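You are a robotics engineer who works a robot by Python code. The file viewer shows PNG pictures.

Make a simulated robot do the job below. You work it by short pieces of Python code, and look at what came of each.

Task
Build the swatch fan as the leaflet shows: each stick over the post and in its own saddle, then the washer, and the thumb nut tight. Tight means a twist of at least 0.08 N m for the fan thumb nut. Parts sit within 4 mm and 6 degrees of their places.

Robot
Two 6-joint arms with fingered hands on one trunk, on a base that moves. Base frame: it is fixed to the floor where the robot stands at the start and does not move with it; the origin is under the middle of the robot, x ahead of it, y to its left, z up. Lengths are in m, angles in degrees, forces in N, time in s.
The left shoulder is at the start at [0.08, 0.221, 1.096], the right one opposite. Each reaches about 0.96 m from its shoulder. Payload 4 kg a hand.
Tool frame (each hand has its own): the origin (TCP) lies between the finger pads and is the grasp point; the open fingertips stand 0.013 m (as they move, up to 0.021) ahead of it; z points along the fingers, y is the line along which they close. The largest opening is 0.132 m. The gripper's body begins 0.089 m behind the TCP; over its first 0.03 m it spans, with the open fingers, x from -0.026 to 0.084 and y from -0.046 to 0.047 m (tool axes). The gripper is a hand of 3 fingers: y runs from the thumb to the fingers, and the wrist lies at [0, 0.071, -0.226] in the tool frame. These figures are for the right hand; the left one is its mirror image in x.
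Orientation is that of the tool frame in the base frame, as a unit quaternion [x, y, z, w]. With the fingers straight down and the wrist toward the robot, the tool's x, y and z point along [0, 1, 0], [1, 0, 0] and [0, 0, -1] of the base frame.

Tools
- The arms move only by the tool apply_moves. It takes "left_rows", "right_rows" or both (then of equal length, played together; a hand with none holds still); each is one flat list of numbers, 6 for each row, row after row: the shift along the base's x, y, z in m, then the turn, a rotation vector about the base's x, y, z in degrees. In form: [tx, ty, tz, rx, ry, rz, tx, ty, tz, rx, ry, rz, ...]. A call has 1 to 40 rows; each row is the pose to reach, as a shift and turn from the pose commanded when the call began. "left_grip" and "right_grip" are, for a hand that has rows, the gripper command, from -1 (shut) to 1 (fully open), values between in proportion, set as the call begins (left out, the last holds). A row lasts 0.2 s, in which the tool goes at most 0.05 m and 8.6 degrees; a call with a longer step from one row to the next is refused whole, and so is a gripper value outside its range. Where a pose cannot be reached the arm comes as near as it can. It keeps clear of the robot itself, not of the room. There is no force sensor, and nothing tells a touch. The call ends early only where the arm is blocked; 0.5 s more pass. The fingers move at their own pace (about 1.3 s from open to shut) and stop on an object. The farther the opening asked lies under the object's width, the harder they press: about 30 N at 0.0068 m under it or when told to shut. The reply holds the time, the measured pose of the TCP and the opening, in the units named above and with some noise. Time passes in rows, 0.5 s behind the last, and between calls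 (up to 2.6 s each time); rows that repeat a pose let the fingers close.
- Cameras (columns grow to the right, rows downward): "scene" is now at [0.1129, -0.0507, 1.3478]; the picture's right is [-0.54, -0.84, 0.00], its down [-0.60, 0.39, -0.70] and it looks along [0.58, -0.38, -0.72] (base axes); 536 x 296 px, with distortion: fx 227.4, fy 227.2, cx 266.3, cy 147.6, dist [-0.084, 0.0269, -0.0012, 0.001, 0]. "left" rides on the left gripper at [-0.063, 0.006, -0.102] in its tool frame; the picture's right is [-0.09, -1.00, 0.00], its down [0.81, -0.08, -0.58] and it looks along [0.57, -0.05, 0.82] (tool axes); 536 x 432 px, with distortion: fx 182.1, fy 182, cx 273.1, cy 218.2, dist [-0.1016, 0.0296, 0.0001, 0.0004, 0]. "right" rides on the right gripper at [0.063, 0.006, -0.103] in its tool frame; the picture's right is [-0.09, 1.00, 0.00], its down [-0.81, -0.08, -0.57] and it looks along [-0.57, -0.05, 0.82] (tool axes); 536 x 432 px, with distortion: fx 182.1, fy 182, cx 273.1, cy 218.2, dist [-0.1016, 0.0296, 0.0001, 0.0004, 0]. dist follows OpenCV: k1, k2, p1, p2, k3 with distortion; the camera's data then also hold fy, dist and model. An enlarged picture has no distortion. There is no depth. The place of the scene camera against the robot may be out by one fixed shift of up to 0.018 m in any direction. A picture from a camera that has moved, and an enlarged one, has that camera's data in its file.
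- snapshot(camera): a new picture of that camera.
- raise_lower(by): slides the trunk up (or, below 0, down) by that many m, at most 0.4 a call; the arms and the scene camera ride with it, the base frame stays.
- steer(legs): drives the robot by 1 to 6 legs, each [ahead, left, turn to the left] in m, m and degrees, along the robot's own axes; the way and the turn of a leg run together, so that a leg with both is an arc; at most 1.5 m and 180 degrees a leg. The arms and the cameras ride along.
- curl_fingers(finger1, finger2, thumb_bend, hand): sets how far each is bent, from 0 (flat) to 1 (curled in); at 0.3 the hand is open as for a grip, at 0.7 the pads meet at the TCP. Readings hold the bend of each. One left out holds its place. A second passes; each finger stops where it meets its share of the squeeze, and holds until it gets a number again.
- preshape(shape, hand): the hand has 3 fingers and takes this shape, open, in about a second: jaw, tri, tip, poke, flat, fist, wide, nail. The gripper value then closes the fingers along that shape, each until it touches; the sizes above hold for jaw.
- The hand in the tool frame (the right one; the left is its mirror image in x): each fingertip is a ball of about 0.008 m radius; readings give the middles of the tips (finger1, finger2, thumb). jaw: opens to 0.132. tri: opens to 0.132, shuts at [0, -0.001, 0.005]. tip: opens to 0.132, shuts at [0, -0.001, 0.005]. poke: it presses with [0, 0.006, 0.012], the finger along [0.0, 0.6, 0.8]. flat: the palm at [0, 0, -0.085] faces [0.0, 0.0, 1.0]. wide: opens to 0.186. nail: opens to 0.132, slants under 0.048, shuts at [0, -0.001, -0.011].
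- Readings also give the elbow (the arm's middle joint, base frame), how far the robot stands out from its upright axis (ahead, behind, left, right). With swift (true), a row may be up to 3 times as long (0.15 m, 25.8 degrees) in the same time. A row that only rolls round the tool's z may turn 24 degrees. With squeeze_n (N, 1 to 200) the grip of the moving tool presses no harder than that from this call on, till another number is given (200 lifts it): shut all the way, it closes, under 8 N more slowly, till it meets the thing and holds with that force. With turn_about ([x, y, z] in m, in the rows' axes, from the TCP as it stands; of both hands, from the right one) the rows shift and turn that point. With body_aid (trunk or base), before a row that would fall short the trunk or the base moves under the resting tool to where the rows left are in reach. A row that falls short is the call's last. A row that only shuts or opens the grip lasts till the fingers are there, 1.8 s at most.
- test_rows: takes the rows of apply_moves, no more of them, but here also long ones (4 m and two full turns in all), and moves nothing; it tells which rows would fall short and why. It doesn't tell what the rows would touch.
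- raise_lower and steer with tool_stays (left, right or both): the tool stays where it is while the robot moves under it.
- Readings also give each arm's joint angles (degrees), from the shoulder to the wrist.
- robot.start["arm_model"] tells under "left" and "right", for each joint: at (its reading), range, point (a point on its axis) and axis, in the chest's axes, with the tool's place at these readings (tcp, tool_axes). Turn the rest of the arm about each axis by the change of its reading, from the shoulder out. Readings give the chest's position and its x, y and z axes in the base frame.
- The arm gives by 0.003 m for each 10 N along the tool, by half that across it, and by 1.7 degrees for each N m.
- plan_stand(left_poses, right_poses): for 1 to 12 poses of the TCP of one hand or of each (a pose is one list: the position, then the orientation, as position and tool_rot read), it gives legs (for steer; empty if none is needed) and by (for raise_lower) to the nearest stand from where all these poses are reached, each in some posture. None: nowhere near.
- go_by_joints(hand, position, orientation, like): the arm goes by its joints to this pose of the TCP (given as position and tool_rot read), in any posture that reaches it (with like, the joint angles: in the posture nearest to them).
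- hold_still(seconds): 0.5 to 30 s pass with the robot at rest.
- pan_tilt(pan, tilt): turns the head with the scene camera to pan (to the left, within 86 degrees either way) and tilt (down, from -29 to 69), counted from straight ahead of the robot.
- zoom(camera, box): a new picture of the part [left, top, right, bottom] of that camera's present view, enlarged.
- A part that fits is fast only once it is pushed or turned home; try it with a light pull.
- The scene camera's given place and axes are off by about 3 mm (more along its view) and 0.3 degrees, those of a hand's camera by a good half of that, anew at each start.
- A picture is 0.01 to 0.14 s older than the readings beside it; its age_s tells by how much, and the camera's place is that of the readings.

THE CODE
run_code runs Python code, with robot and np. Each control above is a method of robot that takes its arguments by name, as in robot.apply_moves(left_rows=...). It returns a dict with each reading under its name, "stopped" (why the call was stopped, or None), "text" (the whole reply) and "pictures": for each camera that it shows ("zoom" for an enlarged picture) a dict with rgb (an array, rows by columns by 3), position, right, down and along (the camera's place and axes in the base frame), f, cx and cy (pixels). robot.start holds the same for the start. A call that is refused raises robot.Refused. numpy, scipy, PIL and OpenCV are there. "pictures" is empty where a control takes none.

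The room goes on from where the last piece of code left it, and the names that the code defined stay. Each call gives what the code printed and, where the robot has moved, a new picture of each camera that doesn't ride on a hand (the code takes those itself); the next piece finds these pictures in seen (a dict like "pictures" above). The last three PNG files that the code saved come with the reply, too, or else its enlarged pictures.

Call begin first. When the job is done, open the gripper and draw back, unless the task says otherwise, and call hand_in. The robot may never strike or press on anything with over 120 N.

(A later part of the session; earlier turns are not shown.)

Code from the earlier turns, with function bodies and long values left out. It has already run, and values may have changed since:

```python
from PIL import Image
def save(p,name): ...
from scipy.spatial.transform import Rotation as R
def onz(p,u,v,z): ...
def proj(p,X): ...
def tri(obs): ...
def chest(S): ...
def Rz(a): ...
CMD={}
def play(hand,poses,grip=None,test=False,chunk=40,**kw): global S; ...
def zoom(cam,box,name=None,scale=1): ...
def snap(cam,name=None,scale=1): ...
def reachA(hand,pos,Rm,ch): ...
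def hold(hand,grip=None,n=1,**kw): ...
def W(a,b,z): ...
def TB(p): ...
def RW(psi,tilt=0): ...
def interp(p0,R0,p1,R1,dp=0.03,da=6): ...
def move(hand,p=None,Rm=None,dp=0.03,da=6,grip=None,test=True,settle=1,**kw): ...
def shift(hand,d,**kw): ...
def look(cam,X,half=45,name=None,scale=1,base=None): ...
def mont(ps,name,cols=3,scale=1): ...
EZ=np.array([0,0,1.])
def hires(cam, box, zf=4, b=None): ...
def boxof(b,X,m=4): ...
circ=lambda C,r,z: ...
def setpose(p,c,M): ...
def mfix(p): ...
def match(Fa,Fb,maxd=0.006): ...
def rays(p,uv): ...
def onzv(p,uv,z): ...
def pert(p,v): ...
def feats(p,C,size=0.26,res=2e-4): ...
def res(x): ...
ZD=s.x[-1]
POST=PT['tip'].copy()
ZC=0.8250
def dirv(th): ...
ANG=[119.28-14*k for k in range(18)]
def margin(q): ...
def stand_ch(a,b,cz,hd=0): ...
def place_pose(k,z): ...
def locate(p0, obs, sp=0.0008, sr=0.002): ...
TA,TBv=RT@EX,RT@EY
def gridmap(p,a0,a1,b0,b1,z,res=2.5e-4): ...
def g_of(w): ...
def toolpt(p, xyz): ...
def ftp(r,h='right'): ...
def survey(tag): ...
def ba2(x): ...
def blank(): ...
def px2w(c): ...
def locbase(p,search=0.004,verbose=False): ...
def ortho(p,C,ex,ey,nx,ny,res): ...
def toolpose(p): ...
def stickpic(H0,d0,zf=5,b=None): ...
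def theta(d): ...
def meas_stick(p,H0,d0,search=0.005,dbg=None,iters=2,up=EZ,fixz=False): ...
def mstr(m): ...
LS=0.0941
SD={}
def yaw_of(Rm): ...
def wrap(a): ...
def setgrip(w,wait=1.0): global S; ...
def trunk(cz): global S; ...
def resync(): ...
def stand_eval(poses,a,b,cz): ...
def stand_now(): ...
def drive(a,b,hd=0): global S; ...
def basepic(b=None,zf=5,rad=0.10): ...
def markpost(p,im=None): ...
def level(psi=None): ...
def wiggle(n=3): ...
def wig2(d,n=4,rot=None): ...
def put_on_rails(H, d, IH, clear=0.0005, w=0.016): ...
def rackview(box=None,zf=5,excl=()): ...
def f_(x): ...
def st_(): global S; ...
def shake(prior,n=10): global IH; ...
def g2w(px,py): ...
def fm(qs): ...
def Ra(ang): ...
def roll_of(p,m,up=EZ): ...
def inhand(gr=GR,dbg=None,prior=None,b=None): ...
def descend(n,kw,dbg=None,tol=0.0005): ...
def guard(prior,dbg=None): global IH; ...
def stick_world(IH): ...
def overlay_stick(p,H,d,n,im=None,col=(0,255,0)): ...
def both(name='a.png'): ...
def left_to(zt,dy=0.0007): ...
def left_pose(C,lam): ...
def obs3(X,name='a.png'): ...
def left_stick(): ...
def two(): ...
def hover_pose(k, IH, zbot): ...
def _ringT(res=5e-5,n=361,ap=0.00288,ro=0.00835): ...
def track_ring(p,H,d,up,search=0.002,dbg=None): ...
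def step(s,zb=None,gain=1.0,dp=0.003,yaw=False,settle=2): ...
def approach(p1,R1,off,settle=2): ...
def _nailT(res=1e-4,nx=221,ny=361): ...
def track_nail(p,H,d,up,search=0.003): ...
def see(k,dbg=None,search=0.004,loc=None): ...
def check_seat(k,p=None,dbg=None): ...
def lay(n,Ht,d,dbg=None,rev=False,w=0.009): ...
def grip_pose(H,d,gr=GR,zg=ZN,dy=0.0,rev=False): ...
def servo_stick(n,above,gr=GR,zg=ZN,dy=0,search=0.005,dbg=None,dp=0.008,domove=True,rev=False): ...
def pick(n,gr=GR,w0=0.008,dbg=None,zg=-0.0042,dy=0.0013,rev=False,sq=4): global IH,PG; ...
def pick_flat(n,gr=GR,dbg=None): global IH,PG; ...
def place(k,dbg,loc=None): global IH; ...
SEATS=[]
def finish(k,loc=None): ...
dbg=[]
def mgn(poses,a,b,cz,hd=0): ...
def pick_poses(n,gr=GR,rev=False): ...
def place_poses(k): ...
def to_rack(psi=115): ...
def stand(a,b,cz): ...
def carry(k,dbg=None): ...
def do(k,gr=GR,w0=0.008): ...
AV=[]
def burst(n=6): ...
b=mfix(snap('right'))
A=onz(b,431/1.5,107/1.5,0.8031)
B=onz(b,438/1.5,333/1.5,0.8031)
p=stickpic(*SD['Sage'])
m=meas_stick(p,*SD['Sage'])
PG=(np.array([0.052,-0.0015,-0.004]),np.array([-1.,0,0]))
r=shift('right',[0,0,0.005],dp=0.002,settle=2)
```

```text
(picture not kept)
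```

```python
blank()
shift('right',[0,0,0.02],dp=0.006); PG=(np.array([0.053,-0.002,-0.003]),np.array([-1.,0,0]))
lay('Sage',W(0.5132,-0.2182,0.8183),dirv(0.3))
shift('right',[0,0,0.02]); r=robot.preshape(shape='jaw',hand='right'); hold('right',g_of(0.024),n=3,squeeze_n=12); setgrip(0.015,1.5)
kwj=dict(gr=0.052,zg=0.0033,dy=0.0)
print(descend('Sage',kwj))
PG=(np.array([0.052,0,0.0033]),np.array([-1.,0,0]))
for c in(0.668,0.676,0.684,0.692):
    S=robot.curl_fingers(finger1=c,finger2=c,thumb_bend=c,hand='right'); print(c,ftp(S)); IH=inhand(prior=PG)
```

```text
in hand: hole [53.03 -2.49 -2.28] yaw 0.62 roll -4.3 w 9.25 hd 6.02 n 37 off -0.12
  laid Sage H [ 0.5128 -0.2172  0.8189] th -0.10 L 94.14 w 8.99 hd 6.00 n 79 off 0.03 sc 91
  H [ 0.5132 -0.2166  0.8195] th -0.10 L 94.10 w 8.92 hd 5.98 n 79 off -0.04 sc 80 | err tool [-0.31 -0.75  0.54] rot [-0.05 -0.36  0.41]
  H [ 0.512  -0.217   0.8191] th -0.09 L 94.10 w 8.89 hd 5.97 n 79 off -0.01 sc 81 | err tool [ 0.5   0.15 -0.07] rot [-0.08 -0.34  0.43]
True
0.668 w 17.6 gap 14.4 [[12.1, 14.5, 4.7], [-12.1, 14.3, 5.3], [0.4, -16.3, 4.2]][0.66, 0.66, 0.66]
  in hand: hole [52.51  0.52  2.83] yaw -0.41 roll -0.4 w 8.85 hd 5.95 n 79 off 0.01
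0.676 w 14.8 gap 11.1 [[11.5, 13.3, 5.0], [-11.8, 13.0, 5.0], [0.6, -14.2, 4.9]][0.67, 0.67, 0.67]
  in hand: hole [52.49  0.43  2.79] yaw -0.35 roll -0.5 w 8.85 hd 5.94 n 79 off 0.02
0.684 w 11.4 gap 5.9 [[11.9, 11.3, 5.8], [-11.4, 11.7, 5.4], [-0.1, -10.7, 4.2]][0.68, 0.68, 0.68]
  in hand: hole [52.48 -0.77  2.75] yaw 0.28 roll 3.3 w 8.89 hd 5.94 n 64 off 0.02
0.692 w 9.8 gap 5.1 [[11.6, 10.1, 6.3], [-12.5, 9.8, 5.4], [0.6, -11.5, 4.8]][0.68, 0.68, 0.7]
  in hand: hole [52.49 -0.03  3.09] yaw -0.47 roll 2.0 w 8.88 hd 5.94 n 51 off 0.04
at 908 s; pictures: scene, n.png
```

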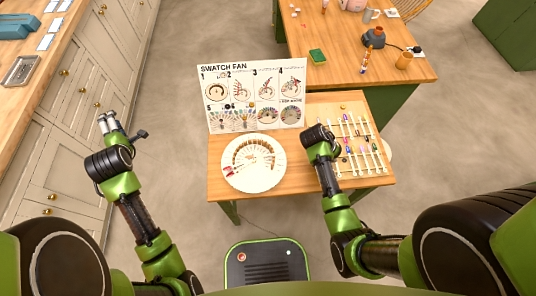

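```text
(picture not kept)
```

```python
blank()
r=shift('right',[0,0,0.012],dp=0.003,settle=2); print(ftp(r)); guard(PG)
TZ=W(0.565,-0.145,0.8005+0.0127+0.004)
move('right',TZ*[1,1,0]+EZ*CMD['right'][0][2],RW(100),dp=0.01); move('right',TZ,dp=0.004,settle=2)
burst(20)
```

```text
w 9.8 gap 5.6 [[12.5, 10.9, 6.0], [-12.5, 9.8, 5.4], [0.6, -11.5, 4.8]][0.68, 0.68, 0.7]
  in hand: hole [52.48  0.04  3.72] yaw -0.46 roll 4.9 w 8.94 hd 5.86 n 51 off 0.01
[ 10.9   6.    9.8   5.4 -11.5   4.8]  in hand: hole [52.38  0.1   3.82] yaw -0.48 roll 5.0 w 8.95 hd 5.97 n 50 off 0.02
[ 10.9   6.    9.8   5.4 -11.5   4.8]  in hand: hole [52.39  0.12  3.83] yaw -0.48 roll 5.5 w 8.95 hd 6.00 n 51 off 0.02
[ 10.9   6.    9.8   5.4 -11.5   4.8]  in hand: hole [52.4   0.18  3.85] yaw -0.50 roll 5.2 w 8.95 hd 6.00 n 51 off 0.02
[ 10.9   6.    9.8   5.4 -11.5   4.8]  in hand: hole [52.41  0.2   3.86] yaw -0.51 roll 5.1 w 8.95 hd 5.99 n 50 off 0.02
[  9.5   5.2  12.2   5.8 -11.9   3.7]  in hand: hole [51.44 -5.94  5.7 ] yaw 5.91 roll 1.3 w 9.21 hd 6.34 n 53 off -0.04
Traceback (most recent call last):
  File "code103", line 5, in <module>
    burst(20)
    ~~~~~^^^^
  File "code98", line 13, in burst
    print(ft[:,1:].round(1).ravel(),end=''); guard(PG)
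                                             ~~~~~^^^^
  File "code70", line 3, in guard
    IH=inhand(prior=prior,dbg=dbg); assert abs(IH[0][2]-prior[0][2])<0.003 and abs(IH[0][1]-prior[0][1])<0.004,'stick lost?'
                                           ^^^^^^^^^^^^^^^^^^^^^^^^^^^^^^^^^^^^^^^^^^^^^^^^^^^^^^^^^^^^^^^^^^^
AssertionError: stick lost?
at 932 s; pictures: scene, n.png
```

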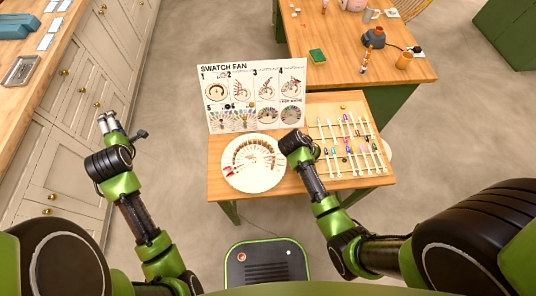

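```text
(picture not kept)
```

```python
print(S['text']); zoom('right',[215,110,345,280],'a.png',1.5)
```

```text
time_s: 931.9
left_position: [0.7679, 0.2068, 1.1166]
left_tool_rot: [0.504, 0.545, 0.491, 0.456]
left_gripper_width: 0.0149
left_shape: jaw
left_bend: [0.65, 0.65, 0.65]
left_fingertips: [[-0.0115, 0.0161, 0.0054], [0.012, 0.0176, 0.0057], [-0.0001, -0.0176, 0.0043]]
left_joint angles: [24.7, -12.5, 0.0, 131.6, -0.3, -75.0, 0.6]
left_elbow: [0.236, 0.1679, 1.0781]
right_position: [0.4765, -0.3378, 0.8177]
right_tool_rot: [0.094, 0.996, 0.0, -0.001]
right_gripper_width: 0.0089
right_shape: fingers
right_bend: [0.69, 0.67, 0.68]
right_fingertips: [[0.012, 0.0095, 0.0052], [-0.0119, 0.0122, 0.0058], [0.0002, -0.0119, 0.0037]]
right_joint angles: [-16.7, -1.8, 0.0, 92.6, -39.8, -94.8, -85.4]
right_elbow: [0.1447, -0.2454, 1.0765]
right joints allow a turn about the tool's z of: [30.0, -80.0]
trunk travel left (down, up): [-0.705, 0.135]
robot x, y, heading: [0.1237, -0.0077, -21.0]
stands out: [0.551, 0.29, 0.454, 0.31]
chest position: [0.1261, -0.0077, 1.4522]
chest axes: [[0.9343, -0.3564, -0.0015], [0.3564, 0.9343, -0.0004], [0.0016, -0.0002, 1.0]]
head pan, tilt: [-5.0, 62.0]
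at 932 s; pictures: a.png
```

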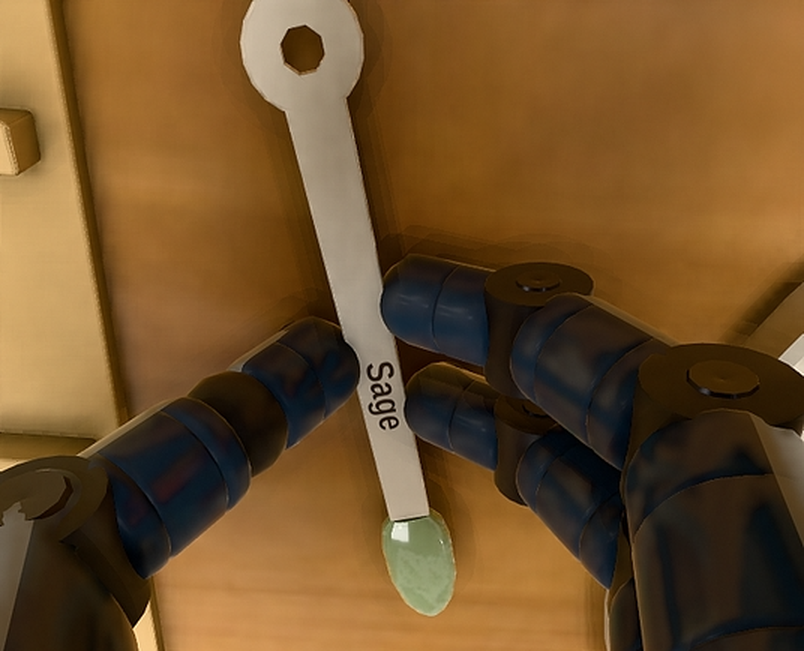

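```python
blank()
PG=(IH[0].copy(),IH[1].copy())
shift('right',[0,0,0.018],dp=0.005)
lay('Sage',W(0.5132,-0.2182,0.8183),dirv(0.3),w=0.017)
setgrip(0.015,1.5); print(descend('Sage',kwj)); PG=(np.array([0.052,0,0.0033]),np.array([-1.,0,0]))
r=hold('right',-1,n=16,squeeze_n=1.5); print(ftp(r)); guard(PG)
r=shift('right',[0,0,0.012],dp=0.003,settle=2); print(ftp(r)); guard(PG)
move('right',TZ*[1,1,0]+EZ*CMD['right'][0][2],RW(100),dp=0.01); move('right',TZ,dp=0.004,settle=2)
burst(24)
```

```text
in hand: hole [51.47 -6.04  5.7 ] yaw 6.01 roll 1.0 w 9.20 hd 6.24 n 50 off -0.06
  laid Sage H [ 0.5122 -0.2175  0.8184] th 0.12 L 94.10 w 9.02 hd 6.07 n 79 off -0.03 sc 109
  H [ 0.5131 -0.2183  0.8186] th -0.02 L 94.11 w 8.89 hd 5.97 n 79 off 0.07 sc 71 | err tool [ 0.91  0.46 -0.06] rot [-0.15 -0.05  0.16]
True
w 5.3 gap 7.5 [[11.8, 11.8, 6.2], [-12.0, 11.2, 5.0], [0.5, -12.3, 3.7]][0.67, 0.68, 0.68]
  in hand: hole [52.33  2.6   1.97] yaw -2.93 roll 2.6 w 8.81 hd 5.92 n 63 off 0.03
w 5.3 gap 7.5 [[11.8, 11.8, 6.2], [-12.0, 11.2, 5.0], [0.5, -12.3, 3.7]][0.67, 0.68, 0.68]
  in hand: hole [52.4   2.63  1.73] yaw -2.95 roll 1.7 w 8.81 hd 5.84 n 62 off 0.04
[ 11.8   6.2  11.2   5.  -12.3   3.7]  in hand: hole [52.36  2.66  1.82] yaw -2.96 roll 1.7 w 8.83 hd 5.95 n 62 off 0.03
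[ 11.8   6.2  11.2   5.  -12.3   3.7]  in hand: hole [52.38  2.68  1.86] yaw -2.97 roll 2.4 w 8.83 hd 5.95 n 62 off 0.02
[ 11.8   6.2  11.2   5.  -12.3   3.7]  in hand: hole [52.38  2.7   1.91] yaw -2.96 roll 2.1 w 8.84 hd 5.93 n 61 off 0.02
[ 11.8   6.2  11.2   5.  -12.3   3.7]  in hand: hole [52.39  2.72  1.97] yaw -2.96 roll 2.4 w 8.85 hd 5.93 n 60 off 0.02
[ 11.8   6.2  11.2   5.  -12.3   3.7]  in hand: hole [52.39  2.74  2.03] yaw -2.96 roll 3.6 w 8.85 hd 5.94 n 60 off 0.02
[ 11.8   6.2  11.2   5.  -12.3   3.7]  in hand: hole [52.4   2.75  2.08] yaw -2.96 roll 3.0 w 8.87 hd 5.92 n 60 off 0.01
[ 11.8   6.2  11.2   5.  -12.3   3.7]  in hand: hole [52.41  2.77  2.12] yaw -2.96 roll 3.2 w 8.87 hd 5.92 n 59 off -0.00
[ 11.8   6.2  11.2   5.  -12.3   3.7]  in hand: hole [52.4   2.78  2.2 ] yaw -2.95 roll 2.8 w 8.87 hd 5.92 n 59 off -0.01
[ 11.8   6.2  11.2   5.  -12.3   3.7]  in hand: hole [52.42  2.82  2.25] yaw -2.97 roll 2.7 w 8.87 hd 5.93 n 58 off -0.00
[ 11.8   6.2  11.2   5.  -12.3   3.7]  in hand: hole [52.42  2.83  2.3 ] yaw -2.96 roll 2.9 w 8.88 hd 5.92 n 58 off -0.02
[ 11.8   6.2  11.2   5.  -12.3   3.7]  in hand: hole [52.43  2.86  2.36] yaw -2.97 roll 2.8 w 8.89 hd 5.93 n 58 off -0.01
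[ 11.8   6.2  11.2   5.  -12.3   3.7]  in hand: hole [52.43  2.9   2.41] yaw -2.98 roll 2.9 w 8.88 hd 5.93 n 57 off 0.00
[ 11.8   6.2  11.2   5.  -12.3   3.7]  in hand: hole [52.43  2.93  2.47] yaw -2.98 roll 2.4 w 8.89 hd 5.94 n 57 off 0.00
[ 11.8   6.2  11.2   5.  -12.3   3.7]  in hand: hole [52.44  2.96  2.52] yaw -2.99 roll 2.4 w 8.89 hd 5.96 n 57 off 0.02
[ 11.8   6.2  11.2   5.  -12.3   3.7]  in hand: hole [52.43  2.9   2.64] yaw -2.92 roll 2.3 w 8.90 hd 5.96 n 56 off 0.01
[ 11.8   6.2  11.2   5.  -12.3   3.7]  in hand: hole [52.44  2.94  2.68] yaw -2.94 roll 2.5 w 8.90 hd 5.96 n 56 off 0.01
[ 11.8   6.2  11.2   5.  -12.3   3.7]  in hand: hole [52.45  2.97  2.72] yaw -2.95 roll 2.6 w 8.91 hd 5.95 n 56 off 0.01
[ 11.8   6.2  11.2   5.  -12.3   3.7]  in hand: hole [52.45  3.01  2.78] yaw -2.97 roll 2.4 w 8.91 hd 5.97 n 54 off 0.00
[ 11.8   6.2  11.2   5.  -12.3   3.7]  in hand: hole [52.45  3.05  2.83] yaw -2.99 roll 2.8 w 8.91 hd 5.96 n 54 off 0.00
[ 11.8   6.2  11.2   5.  -12.3   3.7]  in hand: hole [52.47  3.09  2.86] yaw -3.00 roll 2.1 w 8.90 hd 5.95 n 54 off 0.00
[ 11.8   6.2  11.2   5.  -12.3   3.7]  in hand: hole [52.46  3.1   2.95] yaw -2.99 roll 2.4 w 8.90 hd 5.97 n 54 off 0.03
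[ 11.8   6.2  11.2   5.  -12.3   3.7]  in hand: hole [52.47  3.12  3.01] yaw -2.99 roll 2.3 w 8.90 hd 5.97 n 54 off 0.02
[ 11.8   6.2  11.2   5.  -12.3   3.7]  in hand: hole [52.48  3.15  3.06] yaw -3.01 roll 2.5 w 8.91 hd 5.95 n 54 off 0.02
[ 11.8   6.2  11.2   5.  -12.3   3.7]  in hand: hole [52.47  3.19  3.11] yaw -3.03 roll 2.5 w 8.91 hd 5.98 n 54 off 0.02
at 1044 s; pictures: scene, n.png
```

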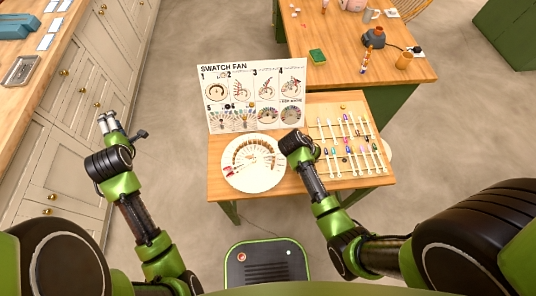

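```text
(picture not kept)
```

```python
blank()
PG=(IH[0].copy(),IH[1].copy()); shift('right',[0,0,0.018],dp=0.005)
lay('Sage',W(0.5132,-0.2182,0.8183),dirv(0.3),w=0.017)
shift('right',[0,0,0.01]); r=robot.preshape(shape='nail',hand='right')
def pick(n,gr=0.055,w0=0.007,dbg=None,zg=-0.0045,dy=0.0017,rev=False,sq=1.5):
    global PG,IH
    kw=dict(gr=gr,zg=zg,dy=dy,rev=rev); gp,gR=grip_pose(*SD[n],**kw)
    move('right',gp*[1,1,0]+EZ*max(CMD['right'][0][2],gp[2]+0.03),gR); 
    move('right',gp+EZ*0.025,gR,grip=g_of(w0+0.008),settle=2,squeeze_n=8); setgrip(w0,1.5)
    ok=descend(n,kw,dbg); assert ok,'not settled'
    r=hold('right',-1,n=18,squeeze_n=sq); sg=-1 if rev else 1
    PG=(np.array([gr*sg,-0.002,-0.004]),np.array([-1.*sg,0,0]))
    r=shift('right',[0,0,0.006],dp=0.002,settle=2); print(' ',ftp(r)); guard(PG,dbg)
def burst(n=6):
    p0,R0=CMD['right']; last=None
    for i in range(n):
        ps=[]
        for a_,y_ in[(0.05,10),(-0.03,-10),(0.05,10),(0,0)]:
            lp,lR=ps[-1] if ps else (p0,R0); ps+=interp(lp,lR,p0+TA*a_,Rz(y_)@R0,0.02,5)
        r=play('right',ps); ft=np.array(r['right_fingertips'])*1e3
        if last is None or np.abs(ft-last).max()>0.01 or i%6==5: print(i,ft[:,1:].round(1).ravel(),end=''); guard(PG)
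        last=ft
pick('Sage')
TZ=W(0.565,-0.145,0.8005+0.004)
move('right',TZ*[1,1,0]+EZ*CMD['right'][0][2],RW(100),dp=0.01); move('right',TZ,dp=0.004,settle=2)
burst(30)
```

```text
in hand: hole [52.55  3.13  3.06] yaw -2.99 roll 3.7 w 8.90 hd 5.92 n 54 off -0.02
  laid Sage H [ 0.5138 -0.2195  0.8186] th 0.50 L 94.11 w 8.93 hd 6.01 n 79 off -0.00 sc 91
  H [ 0.5133 -0.2179  0.8181] th 0.47 L 94.10 w 8.95 hd 5.94 n 53 off -0.03 sc 73 | err tool [0.5  0.89 0.39] rot [-0.13 -0.07  0.12]
  w 0.3 gap 0.7 [[12.5, 8.6, -10.3], [-11.8, 7.7, -11.1], [-0.2, -8.8, -11.5]][0.74, 0.74, 0.59]
  in hand: hole [55.6  -1.92 -3.76] yaw -0.13 roll -2.4 w 9.01 hd 5.93 n 39 off -0.00
0 [  8.6 -10.3   7.7 -11.1  -8.8 -11.5]  in hand: hole [55.54 -2.01 -3.63] yaw -0.08 roll -3.4 w 9.02 hd 5.98 n 37 off -0.05
5 [  8.6 -10.3   7.7 -11.1  -8.8 -11.5]  in hand: hole [55.6  -2.03 -3.47] yaw -0.04 roll -4.9 w 9.03 hd 5.95 n 36 off -0.08
6 [  7.2 -11.3   8.2  -9.3  -8.8 -11.5]  in hand: hole [55.44 -0.67 -2.27] yaw -1.03 roll -1.9 w 9.15 hd 6.16 n 37 off 0.00
7 [  7.2 -11.3   8.2  -9.3  -8.  -12.1]  in hand: hole [55.36 -0.5  -1.77] yaw -1.18 roll -1.5 w 9.22 hd 6.20 n 37 off 0.01
8 [  7.2 -11.3   6.7 -11.2  -8.  -12.1]Traceback (most recent call last):
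  File "code106", line 21, in burst
    if last is None or np.abs(ft-last).max()>0.01 or i%6==5: print(i,ft[:,1:].round(1).ravel(),end=''); guard(PG)
                                                                                                        ~~~~~^^^^
  File "code70", line 3, in guard
    IH=inhand(prior=prior,dbg=dbg); assert abs(IH[0][2]-prior[0][2])<0.003 and abs(IH[0][1]-prior[0][1])<0.004,'stick lost?'
  File "code68", line 14, in inhand
    m=meas_stick(p,H,d,0.006,dbg,up=-tR[:,2])
  File "code41", line 6, in meas_stick
    h=findhole(p,H,search if it==0 else 0.002,ex,d); H=h['X']
                                                       ~^^^^^
TypeError: 'NoneType' object is not subscriptable
at 1105 s; pictures: scene, n.png
```

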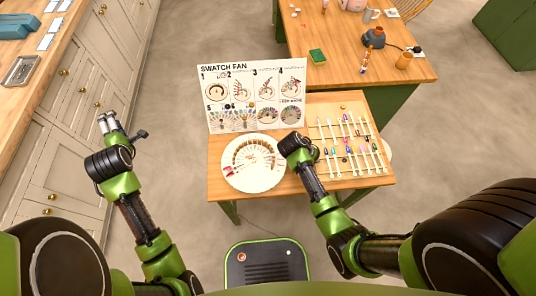

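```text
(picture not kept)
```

```python
a=zoom('right',[190,100,370,290]); setgrip(0.012,0.5); shift('right',[0,0,0.05],dp=0.006); setgrip(0.08,0.5); b=mfix(snap('right')); mont([a,b],'a.png',2)
```

```text
at 1110 s; pictures: scene, a.png
```

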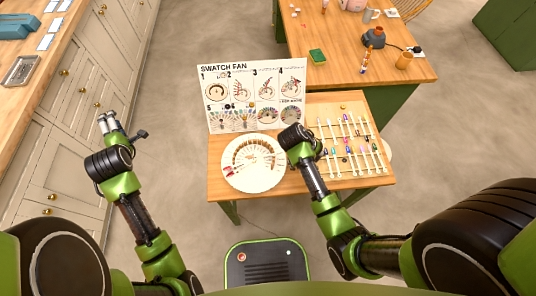

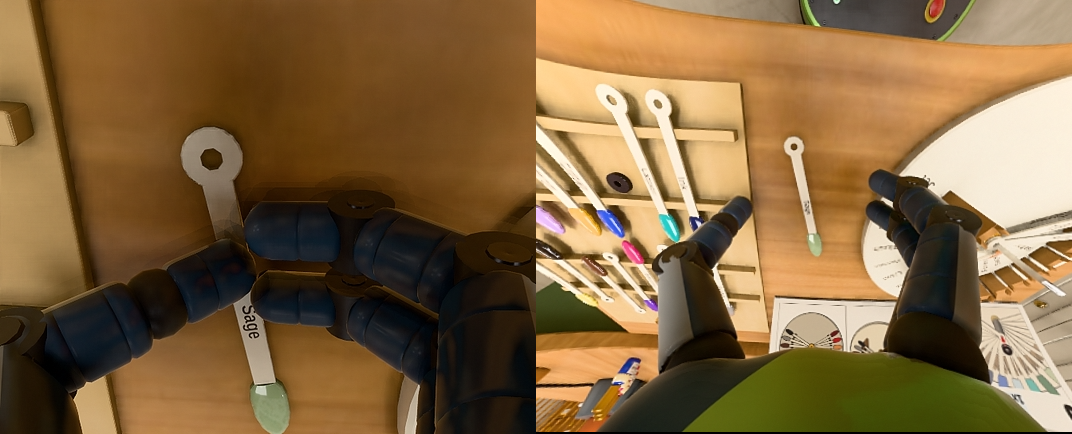

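```python
blank()
A=onz(b,794-536,146,0.8031); B=onz(b,816-536,256,0.8031); SD['Sage']=[A,(B-A)/np.linalg.norm(B-A)]
p=stickpic(*SD['Sage']); m=meas_stick(p,*SD['Sage']); print(mstr(m)); SD['Sage']=[m['H'],m['d']]
def pick_flat(n,gr=0.056,dbg=None,sq=4):
    global PG,IH
    kw=dict(gr=gr,zg=-0.0042,dy=0.0015); gp,gR=grip_pose(*SD[n],**kw)
    move('right',gp*[1,1,0]+EZ*max(CMD['right'][0][2],gp[2]+0.04),gR); move('right',gp+EZ*0.03,gR,grip=g_of(0.016),settle=2,squeeze_n=8); setgrip(0.008,1.5)
    servo_stick(n,0.012,**kw); servo_stick(n,0.004,dp=0.004,**kw); servo_stick(n,0.0,dp=0.002,**kw); dl,p=servo_stick(n,0,domove=False,**kw)
    if dl[2]<0.0001: shift('right',[0,0,min(dl[2],0)-0.0004],dp=0.002,settle=2); dl,p=servo_stick(n,0,domove=False,dbg=dbg,**kw)
    assert -0.0005<dl[2]<0.001 and np.abs(dl).max()<0.002
    r=hold('right',-1,n=10,squeeze_n=sq)
    PG=(np.array([gr,-0.0015,-0.004]),np.array([-1.,0,0]))
    r=shift('right',[0,0,0.007],dp=0.002,settle=2); print(ftp(r)); guard(PG,dbg)
pick_flat('Sage'); shift('right',[0,0,0.016],dp=0.006); lay('Sage',W(0.5132,-0.2182,0.8183),dirv(0.3))
def pickj(n,gr=0.052,w0=0.014,dbg=None,zg=0.0035,dy=0.0,rev=False,sq=1.5):
    global PG,IH
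    kw=dict(gr=gr,zg=zg,dy=dy,rev=rev); gp,gR=grip_pose(*SD[n],**kw)
    move('right',gp*[1,1,0]+EZ*max(CMD['right'][0][2],gp[2]+0.035),gR)
    if S['right_shape']!='jaw': globals()['S']=robot.preshape(shape='jaw',hand='right')
    move('right',gp+EZ*0.03,gR,grip=g_of(w0+0.008),settle=2,squeeze_n=8); setgrip(w0,1.5)
    servo_stick(n,0.015,**kw)
    ok=descend(n,kw,dbg,tol=0.0006); assert ok,'not settled'
    r=hold('right',-1,n=16,squeeze_n=sq); sg=-1 if rev else 1
    PG=(np.array([gr*sg,0,0.003]),np.array([-1.*sg,0,0]))
    r=shift('right',[0,0,0.012],dp=0.003,settle=2); print(' ',ftp(r)); guard(PG,dbg); PG=(IH[0].copy(),IH[1].copy())
pickj('Sage')
TZ=W(0.565,-0.145,0.8005+0.019)
move('right',TZ*[1,1,0]+EZ*CMD['right'][0][2],RW(100),dp=0.01); move('right',TZ,dp=0.004,settle=2)
burst(24)
```

```text
H [ 0.5424 -0.1568  0.8013] th 14.65 L 94.11 w 8.85 hd 6.11 n 79 off 0.00 sc 114
  H [ 0.5401 -0.1581  0.8026] th 14.73 L 94.11 w 8.91 hd 6.05 n 67 off 0.05 sc 87 | err tool [-0.28  0.21  0.06] rot [ 0.18  0.12 -0.11]
  H [ 0.5402 -0.1581  0.8027] th 14.73 L 94.10 w 8.91 hd 6.01 n 68 off -0.01 sc 87 | err tool [-0.21  0.19 -0.01] rot [ 0.18  0.12 -0.13]
w 0.2 gap 0.2 [[12.5, 7.8, -10.4], [-12.8, 7.4, -10.8], [0.2, -8.9, -12.4]][0.74, 0.74, 0.58]
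  in hand: hole [55.81 -1.86 -4.08] yaw -0.00 roll -1.9 w 9.00 hd 5.99 n 35 off -0.10
  in hand: hole [56.01 -1.04 -5.52] yaw -0.37 roll -1.4 w 8.81 hd 5.83 n 40 off -0.05
  laid Sage H [ 0.5136 -0.2161  0.8174] th 0.58 L 94.10 w 8.97 hd 5.98 n 79 off 0.05 sc 93
  H [ 0.5132 -0.217   0.8182] th 0.43 L 94.10 w 8.91 hd 5.97 n 79 off 0.03 sc 77 | err tool [-0.94 -0.36  0.7 ] rot [ 0.01 -0.17  0.06]
  H [ 0.5133 -0.217   0.8191] th 0.44 L 94.09 w 8.88 hd 5.96 n 79 off 0.06 sc 72 | err tool [-1.22  0.43 -0.93] rot [-0.02 -0.13  0.06]
  H [ 0.512  -0.2166  0.8189] th 0.55 L 94.10 w 8.89 hd 5.97 n 79 off 0.05 sc 84 | err tool [-0.63  0.12 -0.16] rot [-0.02 -0.15  0.01]
  w 5.8 gap 6.4 [[11.9, 11.1, 5.1], [-12.0, 10.5, 6.6], [-0.5, -11.9, 4.3]][0.68, 0.68, 0.68]
  in hand: hole [51.48 -0.47  3.27] yaw -0.19 roll 1.1 w 8.94 hd 5.92 n 60 off 0.04
0 [ 11.1   5.1  10.5   6.6 -11.9   4.3]  in hand: hole [51.41 -0.5   3.47] yaw -0.16 roll 1.5 w 8.95 hd 5.98 n 61 off 0.05
5 [ 11.1   5.1  10.5   6.6 -11.9   4.3]  in hand: hole [51.38 -0.38  3.89] yaw -0.18 roll 2.4 w 8.97 hd 6.04 n 59 off 0.08
9 [ 11.1   5.1  11.2   5.6 -11.9   4.3]  in hand: hole [51.37 -0.31  4.21] yaw -0.19 roll 2.1 w 8.98 hd 6.10 n 58 off 0.07
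11 [ 11.1   5.1  11.2   5.6 -11.9   4.3]  in hand: hole [51.36 -0.25  4.37] yaw -0.20 roll 2.3 w 8.98 hd 6.05 n 59 off 0.08
17 [ 11.1   5.1  11.2   5.6 -11.9   4.3]  in hand: hole [51.33 -0.14  4.89] yaw -0.21 roll 2.1 w 9.00 hd 6.13 n 54 off 0.08
23 [ 11.1   5.1  11.2   5.6 -11.9   4.3]  in hand: hole [51.33 -0.03  5.34] yaw -0.22 roll 3.1 w 9.02 hd 6.16 n 55 off 0.06
at 1241 s; pictures: scene, n.png
```

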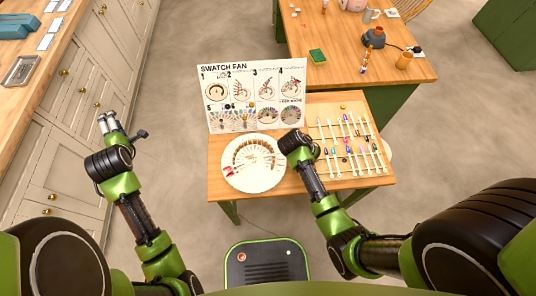

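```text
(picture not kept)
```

```python
blank()
PG=(IH[0].copy(),IH[1].copy()); shift('right',[0,0,0.018],dp=0.005)
lay('Sage',W(0.5132,-0.2182,0.8183),dirv(0.3),w=0.017)
Ha,e1=tri([(AV[0],549,308),(AV[1],254,445)]); Ba,e2=tri([(AV[0],542,884),(AV[1],464,680)])
da=(Ba-Ha); print(TB(Ha),e1,TB(Ba),e2,np.linalg.norm(da)); da/=np.linalg.norm(da); print('theta',theta(da),'slope',np.degrees(np.arcsin(da[2])))
def tilted_pose(H,d,gr,zg):
    ex=np.cross(d,EZ); ex/=np.linalg.norm(ex); up=np.cross(ex,d); Rm=np.c_[-d,-ex,-up]
    return H+d*gr+up*zg,Rm,up
gp,gR,up=tilted_pose(Ha,da,0.05,0.0035); print(TB(gp),np.linalg.det(gR))
print(fm([reachA('right',gp+up*h_,gR,chest(S)) for h_ in(0,0.03,0.06)]))
```

```text
in hand: hole [51.42 -0.07  5.2 ] yaw -0.17 roll 2.9 w 9.01 hd 6.02 n 50 off -0.01
  laid Sage H [ 0.5132 -0.2171  0.818 ] th -0.04 L 94.10 w 8.95 hd 6.06 n 79 off -0.04 sc 93
[ 0.6049 -0.0259  0.8696] [7.610747334385216e-05, 7.610747334394696e-05] [0.6213 0.0584 0.8339] [0.00026147913458396144, 0.0002614791345839383] 0.09294802377162126
theta 78.9937059849007 slope -22.548164416456935
[0.614  0.0208 0.8536] 0.9999999999999998
[[-39, 14, 76, -44, -80, -134], [-40, 15, 79, -44, -83, -136], [-41, 17, 81, -43, -87, -138]]
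at 1250 s; pictures: scene, n.png
```

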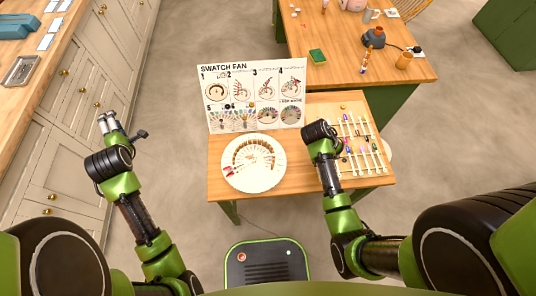

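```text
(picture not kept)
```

```python
gp,gR,up=tilted_pose(Ha,da,0.047,0.0035)
shift('right',[0,0,0.06]); move('right',W(0.61,-0.05,0.925),RW(150)); move('right',gp+EZ*0.06,gR); setgrip(0.022,0.5); setgrip(0.015,1.5)
def tilt_view():
    b=snap('right'); p=mfix(hires('right',boxof(b,circ(POST,0.095,ZD)+[Ha-da*0.015]),5,b)); p,n=locbase(p); return p
def refine(views):
    global Ha,Ba,da
    for it in range(2):
        gp,gR,up=tilted_pose(Ha,da,0.047,0); o1=[];o2=[]
        for p in views:
            X,sc,o,c=track_ring(p,Ha,da,up); Bn,sc2,o_=track_nail(p,Ha,da,up)
            if sc>0.7: o1.append((p,*proj(p,X)[0]))
            if sc2>0.7: o2.append((p,*proj(p,Bn)[0]))
        Ha,e1=tri(o1); Ba,e2=tri(o2); L=np.linalg.norm(Ba-Ha); da=(Ba-Ha)/L
    print(TB(Ha),np.round(e1,5),TB(Ba),np.round(e2,5),'L %.2f'%(L*1e3),theta(da),np.degrees(np.arcsin(da[2])))
move('right',gp+EZ*0.04,gR,dp=0.008,settle=2); AV.append(tilt_view()); refine(AV)
gp,gR,up=tilted_pose(Ha,da,0.047,0.0035); tp,tR=toolpose(AV[-1]); print((gp-tp)*1e3)
Image.fromarray(overlay_stick(AV[-1],Ha,da,up)).save('a.png')
```

```text
[ 0.605  -0.0257  0.8698] [0.0001 0.0001 0.0001] [0.6212 0.0597 0.8311] [0.0001 0.0001 0.    ] L 95.15 79.26689807047893 -23.95130697153903
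[ -0.43    -1.9888 -39.4971]
at 1265 s; pictures: scene, a.png
```

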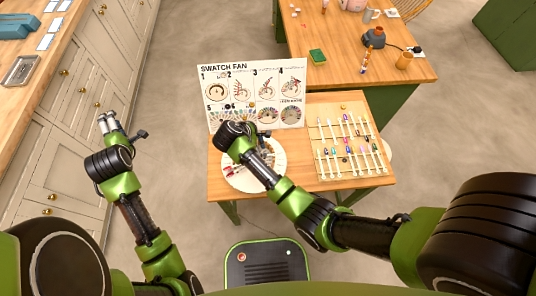

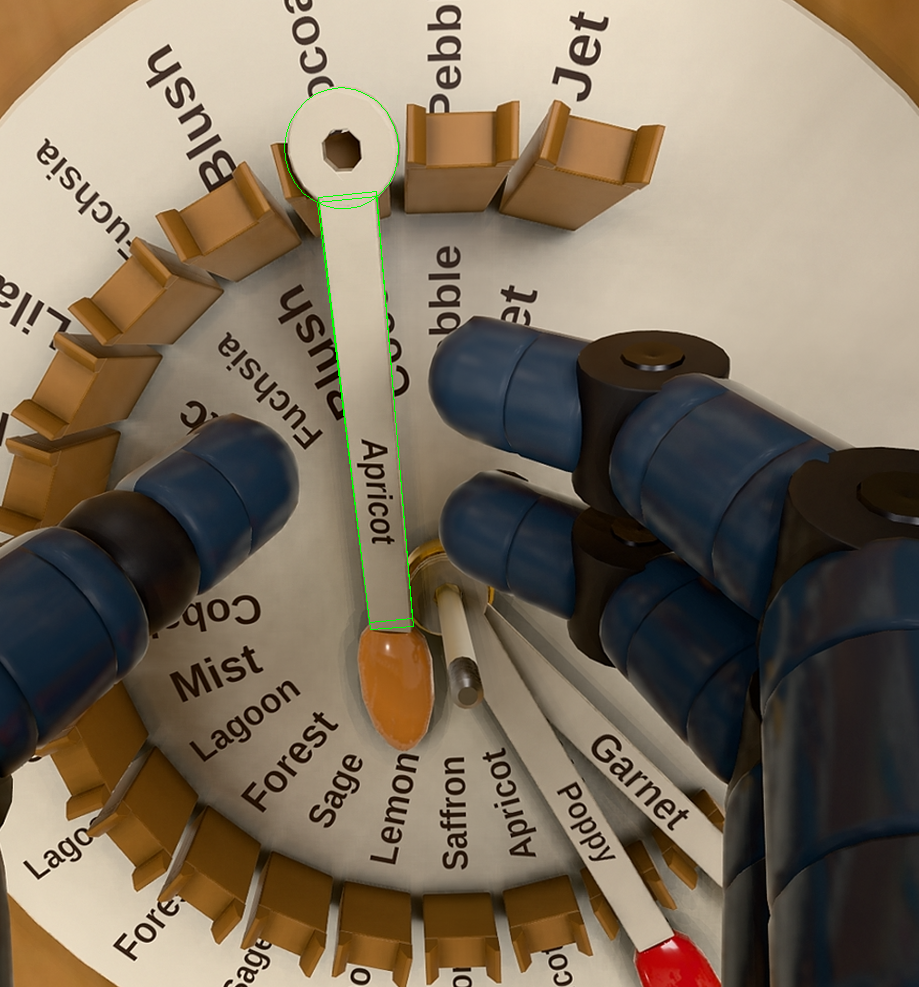

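```python
sl=np.radians(23.3); da=dirv(79.2)*np.cos(sl)-EZ*np.sin(sl)
gp,gR,up=tilted_pose(Ha,da,0.047,0.0033)
def servo_t(h_,dp=0.005,domove=True):
    p=tilt_view(); tp,tR=toolpose(p); dl=gp+EZ*h_-tp; rv=R.from_matrix(gR@tR.T).as_rotvec(); print((tR.T@dl*1e3).round(2),np.degrees(rv).round(2))
    if domove: move('right',CMD['right'][0]+dl,R.from_rotvec(rv if h_>0.005 else rv*0).as_matrix()@CMD['right'][1],dp=dp,settle=2)
    return dl,p
servo_t(0.018); servo_t(0.005); servo_t(0,0.002); dl,p=servo_t(0,domove=False)
if abs(dl@up)>0.0006 or np.linalg.norm(dl)>0.0015: shift('right',dl*0.6,dp=0.002,settle=2); dl,p=servo_t(0,domove=False)
im=overlay_stick(p,Ha,da,up); Image.fromarray(im).resize((im.shape[1]*2//3,im.shape[0]*2//3)).save('a.png')
```

```text
[-6.56 -0.82 20.23] [-0.5   0.02  0.09]
[-4.72 -0.15 12.17] [-0.21  0.32  0.05]
[-3.34  0.67  5.19] [-0.17  0.2   0.09]
[ 0.72 -0.58 -1.04] [-0.14  0.19  0.06]
[ 0.35 -0.73 -0.84] [-0.17  0.15  0.07]
at 1269 s; pictures: scene, a.png
```

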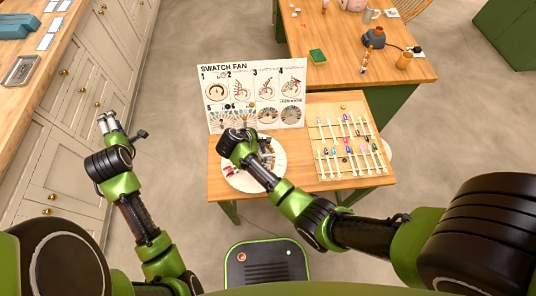

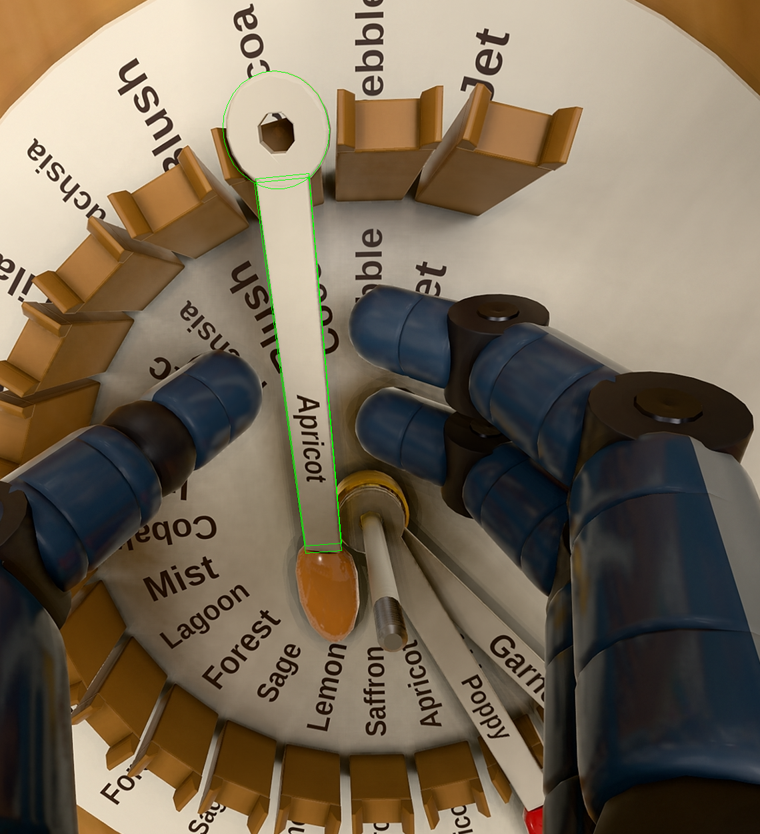

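```python
def inhand2(prior,dbg=None):
    b=mfix(snap('right')); tp,tR=toolpose(b); H=tp+tR@prior[0]; d=tR@prior[1]; up=-tR[:,2]
    X,sc,o,c=track_ring(mfix(look('right',H,40,base=b)),H,d,up,0.004); Bn,sc2,o2=track_nail(mfix(look('right',H+d*0.097,40,base=b)),H,d,up,0.005)
    cp=b['position']; k=LS/np.linalg.norm(Bn-X); X=cp+(X-cp)*k; Bn=cp+(Bn-cp)*k
    h=tR.T@(X-tp); dt=tR.T@(Bn-X)/LS; print('  in hand2',(h*1e3).round(2),'yaw %.2f sc %.2f %.2f'%(np.degrees(np.arctan2(dt[1],-dt[0])),sc,sc2))
    assert sc>0.7 and sc2>0.6 and abs(h[2]-prior[0][2])<0.003,'stick lost?'
    return h,dt
r=hold('right',-1,n=16,squeeze_n=1.5); print(ftp(r)); PG=(np.array([0.047,0,0.003]),np.array([-1.,0,0])); IH=inhand2(PG)
shift('right',EZ*0.006+TA*0.001,dp=0.002,settle=2); print(ftp(S)); IH=inhand2(IH)
zoom('right',[200,100,370,300],'a.png',1.3)
```

```text
w 6.5 gap 7.7 [[12.2, 10.9, 4.9], [-12.3, 11.8, 5.4], [-0.7, -12.7, 4.1]][0.68, 0.68, 0.68]
  in hand2 [47.22 -1.09  2.88] yaw 0.61 sc 1.22 0.86
w 6.5 gap 7.7 [[12.2, 10.9, 4.9], [-12.3, 11.8, 5.4], [-0.7, -12.7, 4.1]][0.68, 0.68, 0.68]
  in hand2 [46.94 -1.95  3.73] yaw 1.47 sc 1.03 0.77
at 1275 s; pictures: scene, a.png
```

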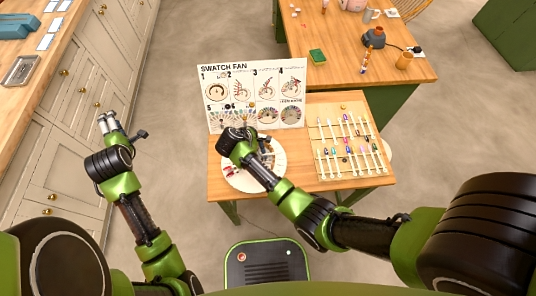

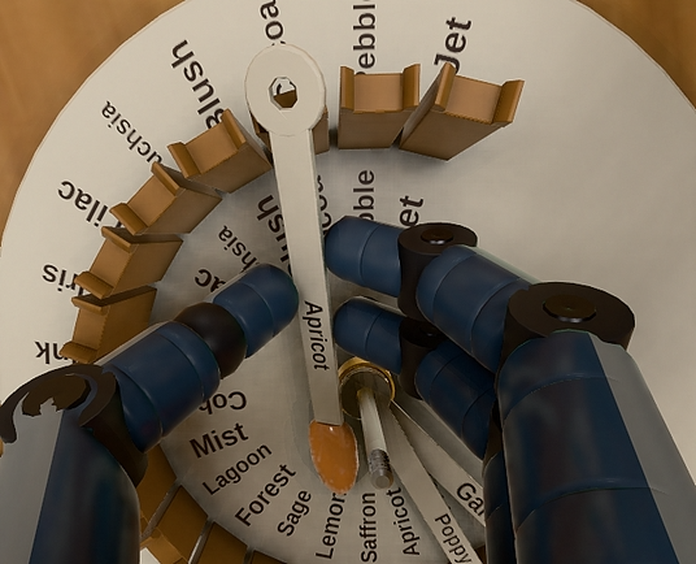

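```python
def place(k,dbg,loc=None,hover=0.020):
    global IH
    tp,Rm=hover_pose(k,IH,POST[2]+hover); move('right',tp,Rm,dp=0.02,da=5,settle=2)
    s=see(k,None,0.006,loc); assert s['sc']>0.6 and s['sc2']>0.5,'stick not seen'
    IH=(s['h'],s['dt'])
    p0,R0=CMD['right']; R1=Rz(s['dyaw'])@R0; p1=p0+s['e']+EZ*(POST[2]+0.003-s['zb'])+R0@IH[0]-R1@IH[0]
    for i in range(7):
        approach(p1,R1,EZ*0.008); s=see(k,dbg if i==0 else None,loc=loc); assert s['sc']>0.6
        IH=(s['h'],s['dt'])
        if np.linalg.norm(s['e'])<0.0006 and abs(s['dyaw'])<0.6: break
        R2=Rz(s['dyaw']*0.8)@R1 if abs(s['dyaw'])>0.4 else R1
        p1=p1+s['e']*(0.7 if i==0 else 0.5)+EZ*(POST[2]+0.003-s['zb'])*0.5+R1@IH[0]-R2@IH[0]; R1=R2
    else: raise RuntimeError('not centred')
    slide(k,dbg,s,loc)
def slide(k,dbg,s,loc=None):
    L0=s['dL']; rel=0.0175-(IH[0][2]+0.0025)
    def chk(s):
        assert abs(s['dL']-L0)<0.0025 and np.abs(s['shift']).max()<0.002 and s['sc2']>0.4 and s['sc']>0.35,'stick moved in hand'
    if s['zb']>POST[2]-0.003:
        move('right',CMD['right'][0]+s['e']*0.3+EZ*(max(POST[2]-0.004,ZC+0.0025*k+rel)-s['zb']),dp=0.002,settle=1); s=see(k,dbg,loc=loc); chk(s)
    while s['seat']>rel+0.0012:
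        dz=min(0.009,s['seat']-rel-0.0003)
        p0,R0=CMD['right']; R1=Rz(s['dyaw']*0.7)@R0 if abs(s['dyaw'])>0.6 else R0
        move('right',p0+s['e0']*0.5-EZ*dz+R0@IH[0]-R1@IH[0],R1,dp=0.003,settle=1); s=see(k,loc=loc); chk(s)
    assert abs(s['dyaw'])<1.2
    finish(k,loc)
def finish(k,loc=None):
    setgrip(0.013,0.5); shift('right',[0,0,0.012],dp=0.003); move('right',CMD['right'][0]*[1,1,0]+EZ*0.915,dp=0.015); setgrip(0.06,0.5)
    b=snap('right'); d=dirv(ANG[k]); p=mfix(hires('right',boxof(b,circ(POST,0.085,ZD)+[POST+d*0.135-EZ*0.06,POST+d*0.135]),5,b)); p,n=(loc or locbase)(p,0.004)
    d2=[]; check_seat(k,p,d2); mont(d2,'b.png',1,0.8); SEATS.append(p)
dbg=[]
shift('right',EZ*0.014+TA*0.004,dp=0.004)
move('right',CMD['right'][0]+EZ*0.02,R.from_matrix([CMD['right'][1],RW(169.2)]).mean().as_matrix(),dp=0.005,da=3)
move('right',CMD['right'][0]*[1,1,0]+EZ*0.912,RW(169.2),dp=0.005,da=3); IH=inhand2(IH); print(ftp(S))
try: place(2,dbg)
finally: mont(dbg or [np.zeros((8,8,3))],'a.png',3,0.6)
```

```text
in hand2 [46.66 -2.11  5.29] yaw 1.50 sc 1.04 0.82
w 6.5 gap 7.7 [[12.2, 10.9, 4.9], [-12.3, 11.8, 5.4], [-0.7, -12.7, 4.1]][0.68, 0.68, 0.68]
  n105 shift [ 0.05 -0.1 ] sc 1.02 0.82 dL 0.1| err [ 0.99 -0.15] tip 18.1 seat 72.1 yaw 0.04
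  n106 shift [-0.05  0.  ] sc 1.00 0.78 dL 0.5| err [ 0.74 -0.43] tip 3.2 seat 57.2 yaw 0.03
  n107 shift [0. 0.] sc 0.97 0.75 dL 0.0| err [-0.71 -0.1 ] tip 3.1 seat 57.1 yaw 0.01
  n107 shift [-0.   -0.05] sc 0.99 0.76 dL 0.4| err [ 1.   -0.73] tip 3.5 seat 57.5 yaw -0.00
  n107 shift [ 0. -0.] sc 0.99 0.74 dL 0.3| err [-0.14  0.55] tip 2.9 seat 56.9 yaw 0.02
  n105 shift [-0.15 -0.1 ] sc 1.03 0.71 dL -0.9| err [-0.6   0.91] tip -4.1 seat 49.8 yaw -0.10
  n106 shift [-1.09 -1.27] sc 0.61 0.14 dL -3.3| err [1.24 0.78] tip -13.2 seat 40.8 yaw -1.29
Traceback (most recent call last):
  File "code113", line 35, in <module>
    try: place(2,dbg)
         ~~~~~^^^^^^^
  File "code113", line 14, in place
    slide(k,dbg,s,loc)
    ~~~~~^^^^^^^^^^^^^
  File "code113", line 24, in slide
    move('right',p0+s['e0']*0.5-EZ*dz+R0@IH[0]-R1@IH[0],R1,dp=0.003,settle=1); s=see(k,loc=loc); chk(s)
                                                                                                 ~~~^^^
  File "code113", line 18, in chk
    assert abs(s['dL']-L0)<0.0025 and np.abs(s['shift']).max()<0.002 and s['sc2']>0.4 and s['sc']>0.35,'stick moved in hand'
           ^^^^^^^^^^^^^^^^^^^^^^^^^^^^^^^^^^^^^^^^^^^^^^^^^^^^^^^^^^^^^^^^^^^^^^^^^^^^^^^^^^^^^^^^^^^
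AssertionError: stick moved in hand
at 1289 s; pictures: scene, a.png
```

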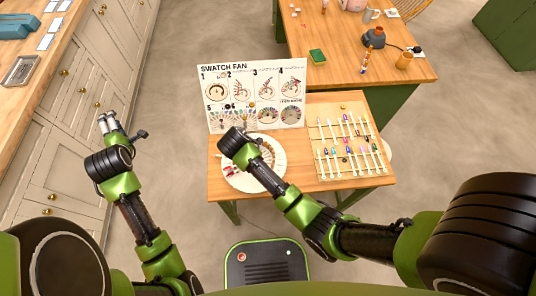

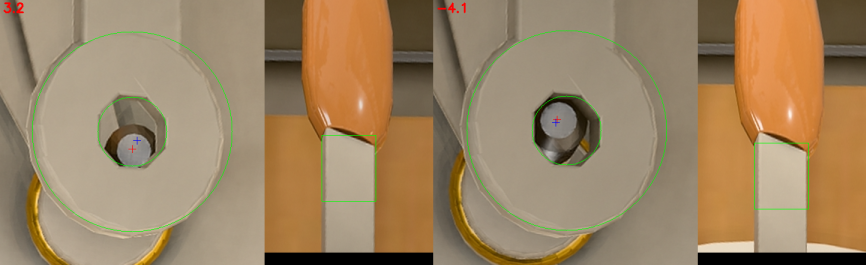

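```python
print(ftp(S)); a=zoom('right',[200,100,370,300]); b=snap('left'); c=look('left',POST,40,base=b); mont([a,b,c],'a.png',3)
```

```text
w 0.0 gap -4.1 [[12.6, 6.6, 5.3], [-11.7, 5.1, 5.4], [0.7, -6.4, 3.3]][0.71, 0.71, 0.71]
at 1289 s; pictures: a.png
```

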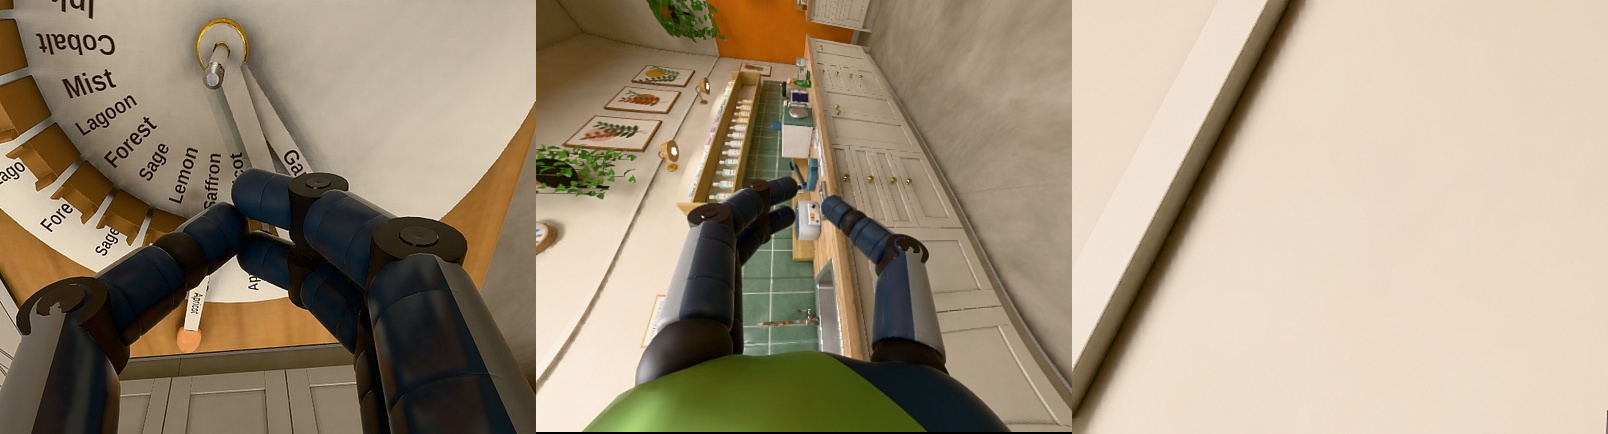

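```python
shift('right',[0,0,0.04],dp=0.01); setgrip(0.10,0.5); AV=[]
for t,psi in[((0.625,0.165,0.915),168),((0.59,0.13,0.93),185)]:
    move('right',W(*t),RW(psi),settle=2); b=snap('right')
    p=mfix(hires('right',boxof(b,circ(POST,0.06,ZD)+circ(W(0.63,0.19,0),0.085,0.81)),5,b)); p,n=locbase(p); AV.append(p); print(n)
save(AV[0],'a.png'); save(AV[1],'b.png'); check_seat(0,AV[1]); check_seat(1,AV[1])
```

```text
83
110
  seat check Garnet: ring off [ 0.  -0.6] nail off [-0.8 -0.3] sc 0.90 1.34
  seat check Poppy: ring off [-0.05 -0.35] nail off [ 0.1 -0.3] sc 0.98 1.35
at 1295 s; pictures: scene, a.png, b.png
```

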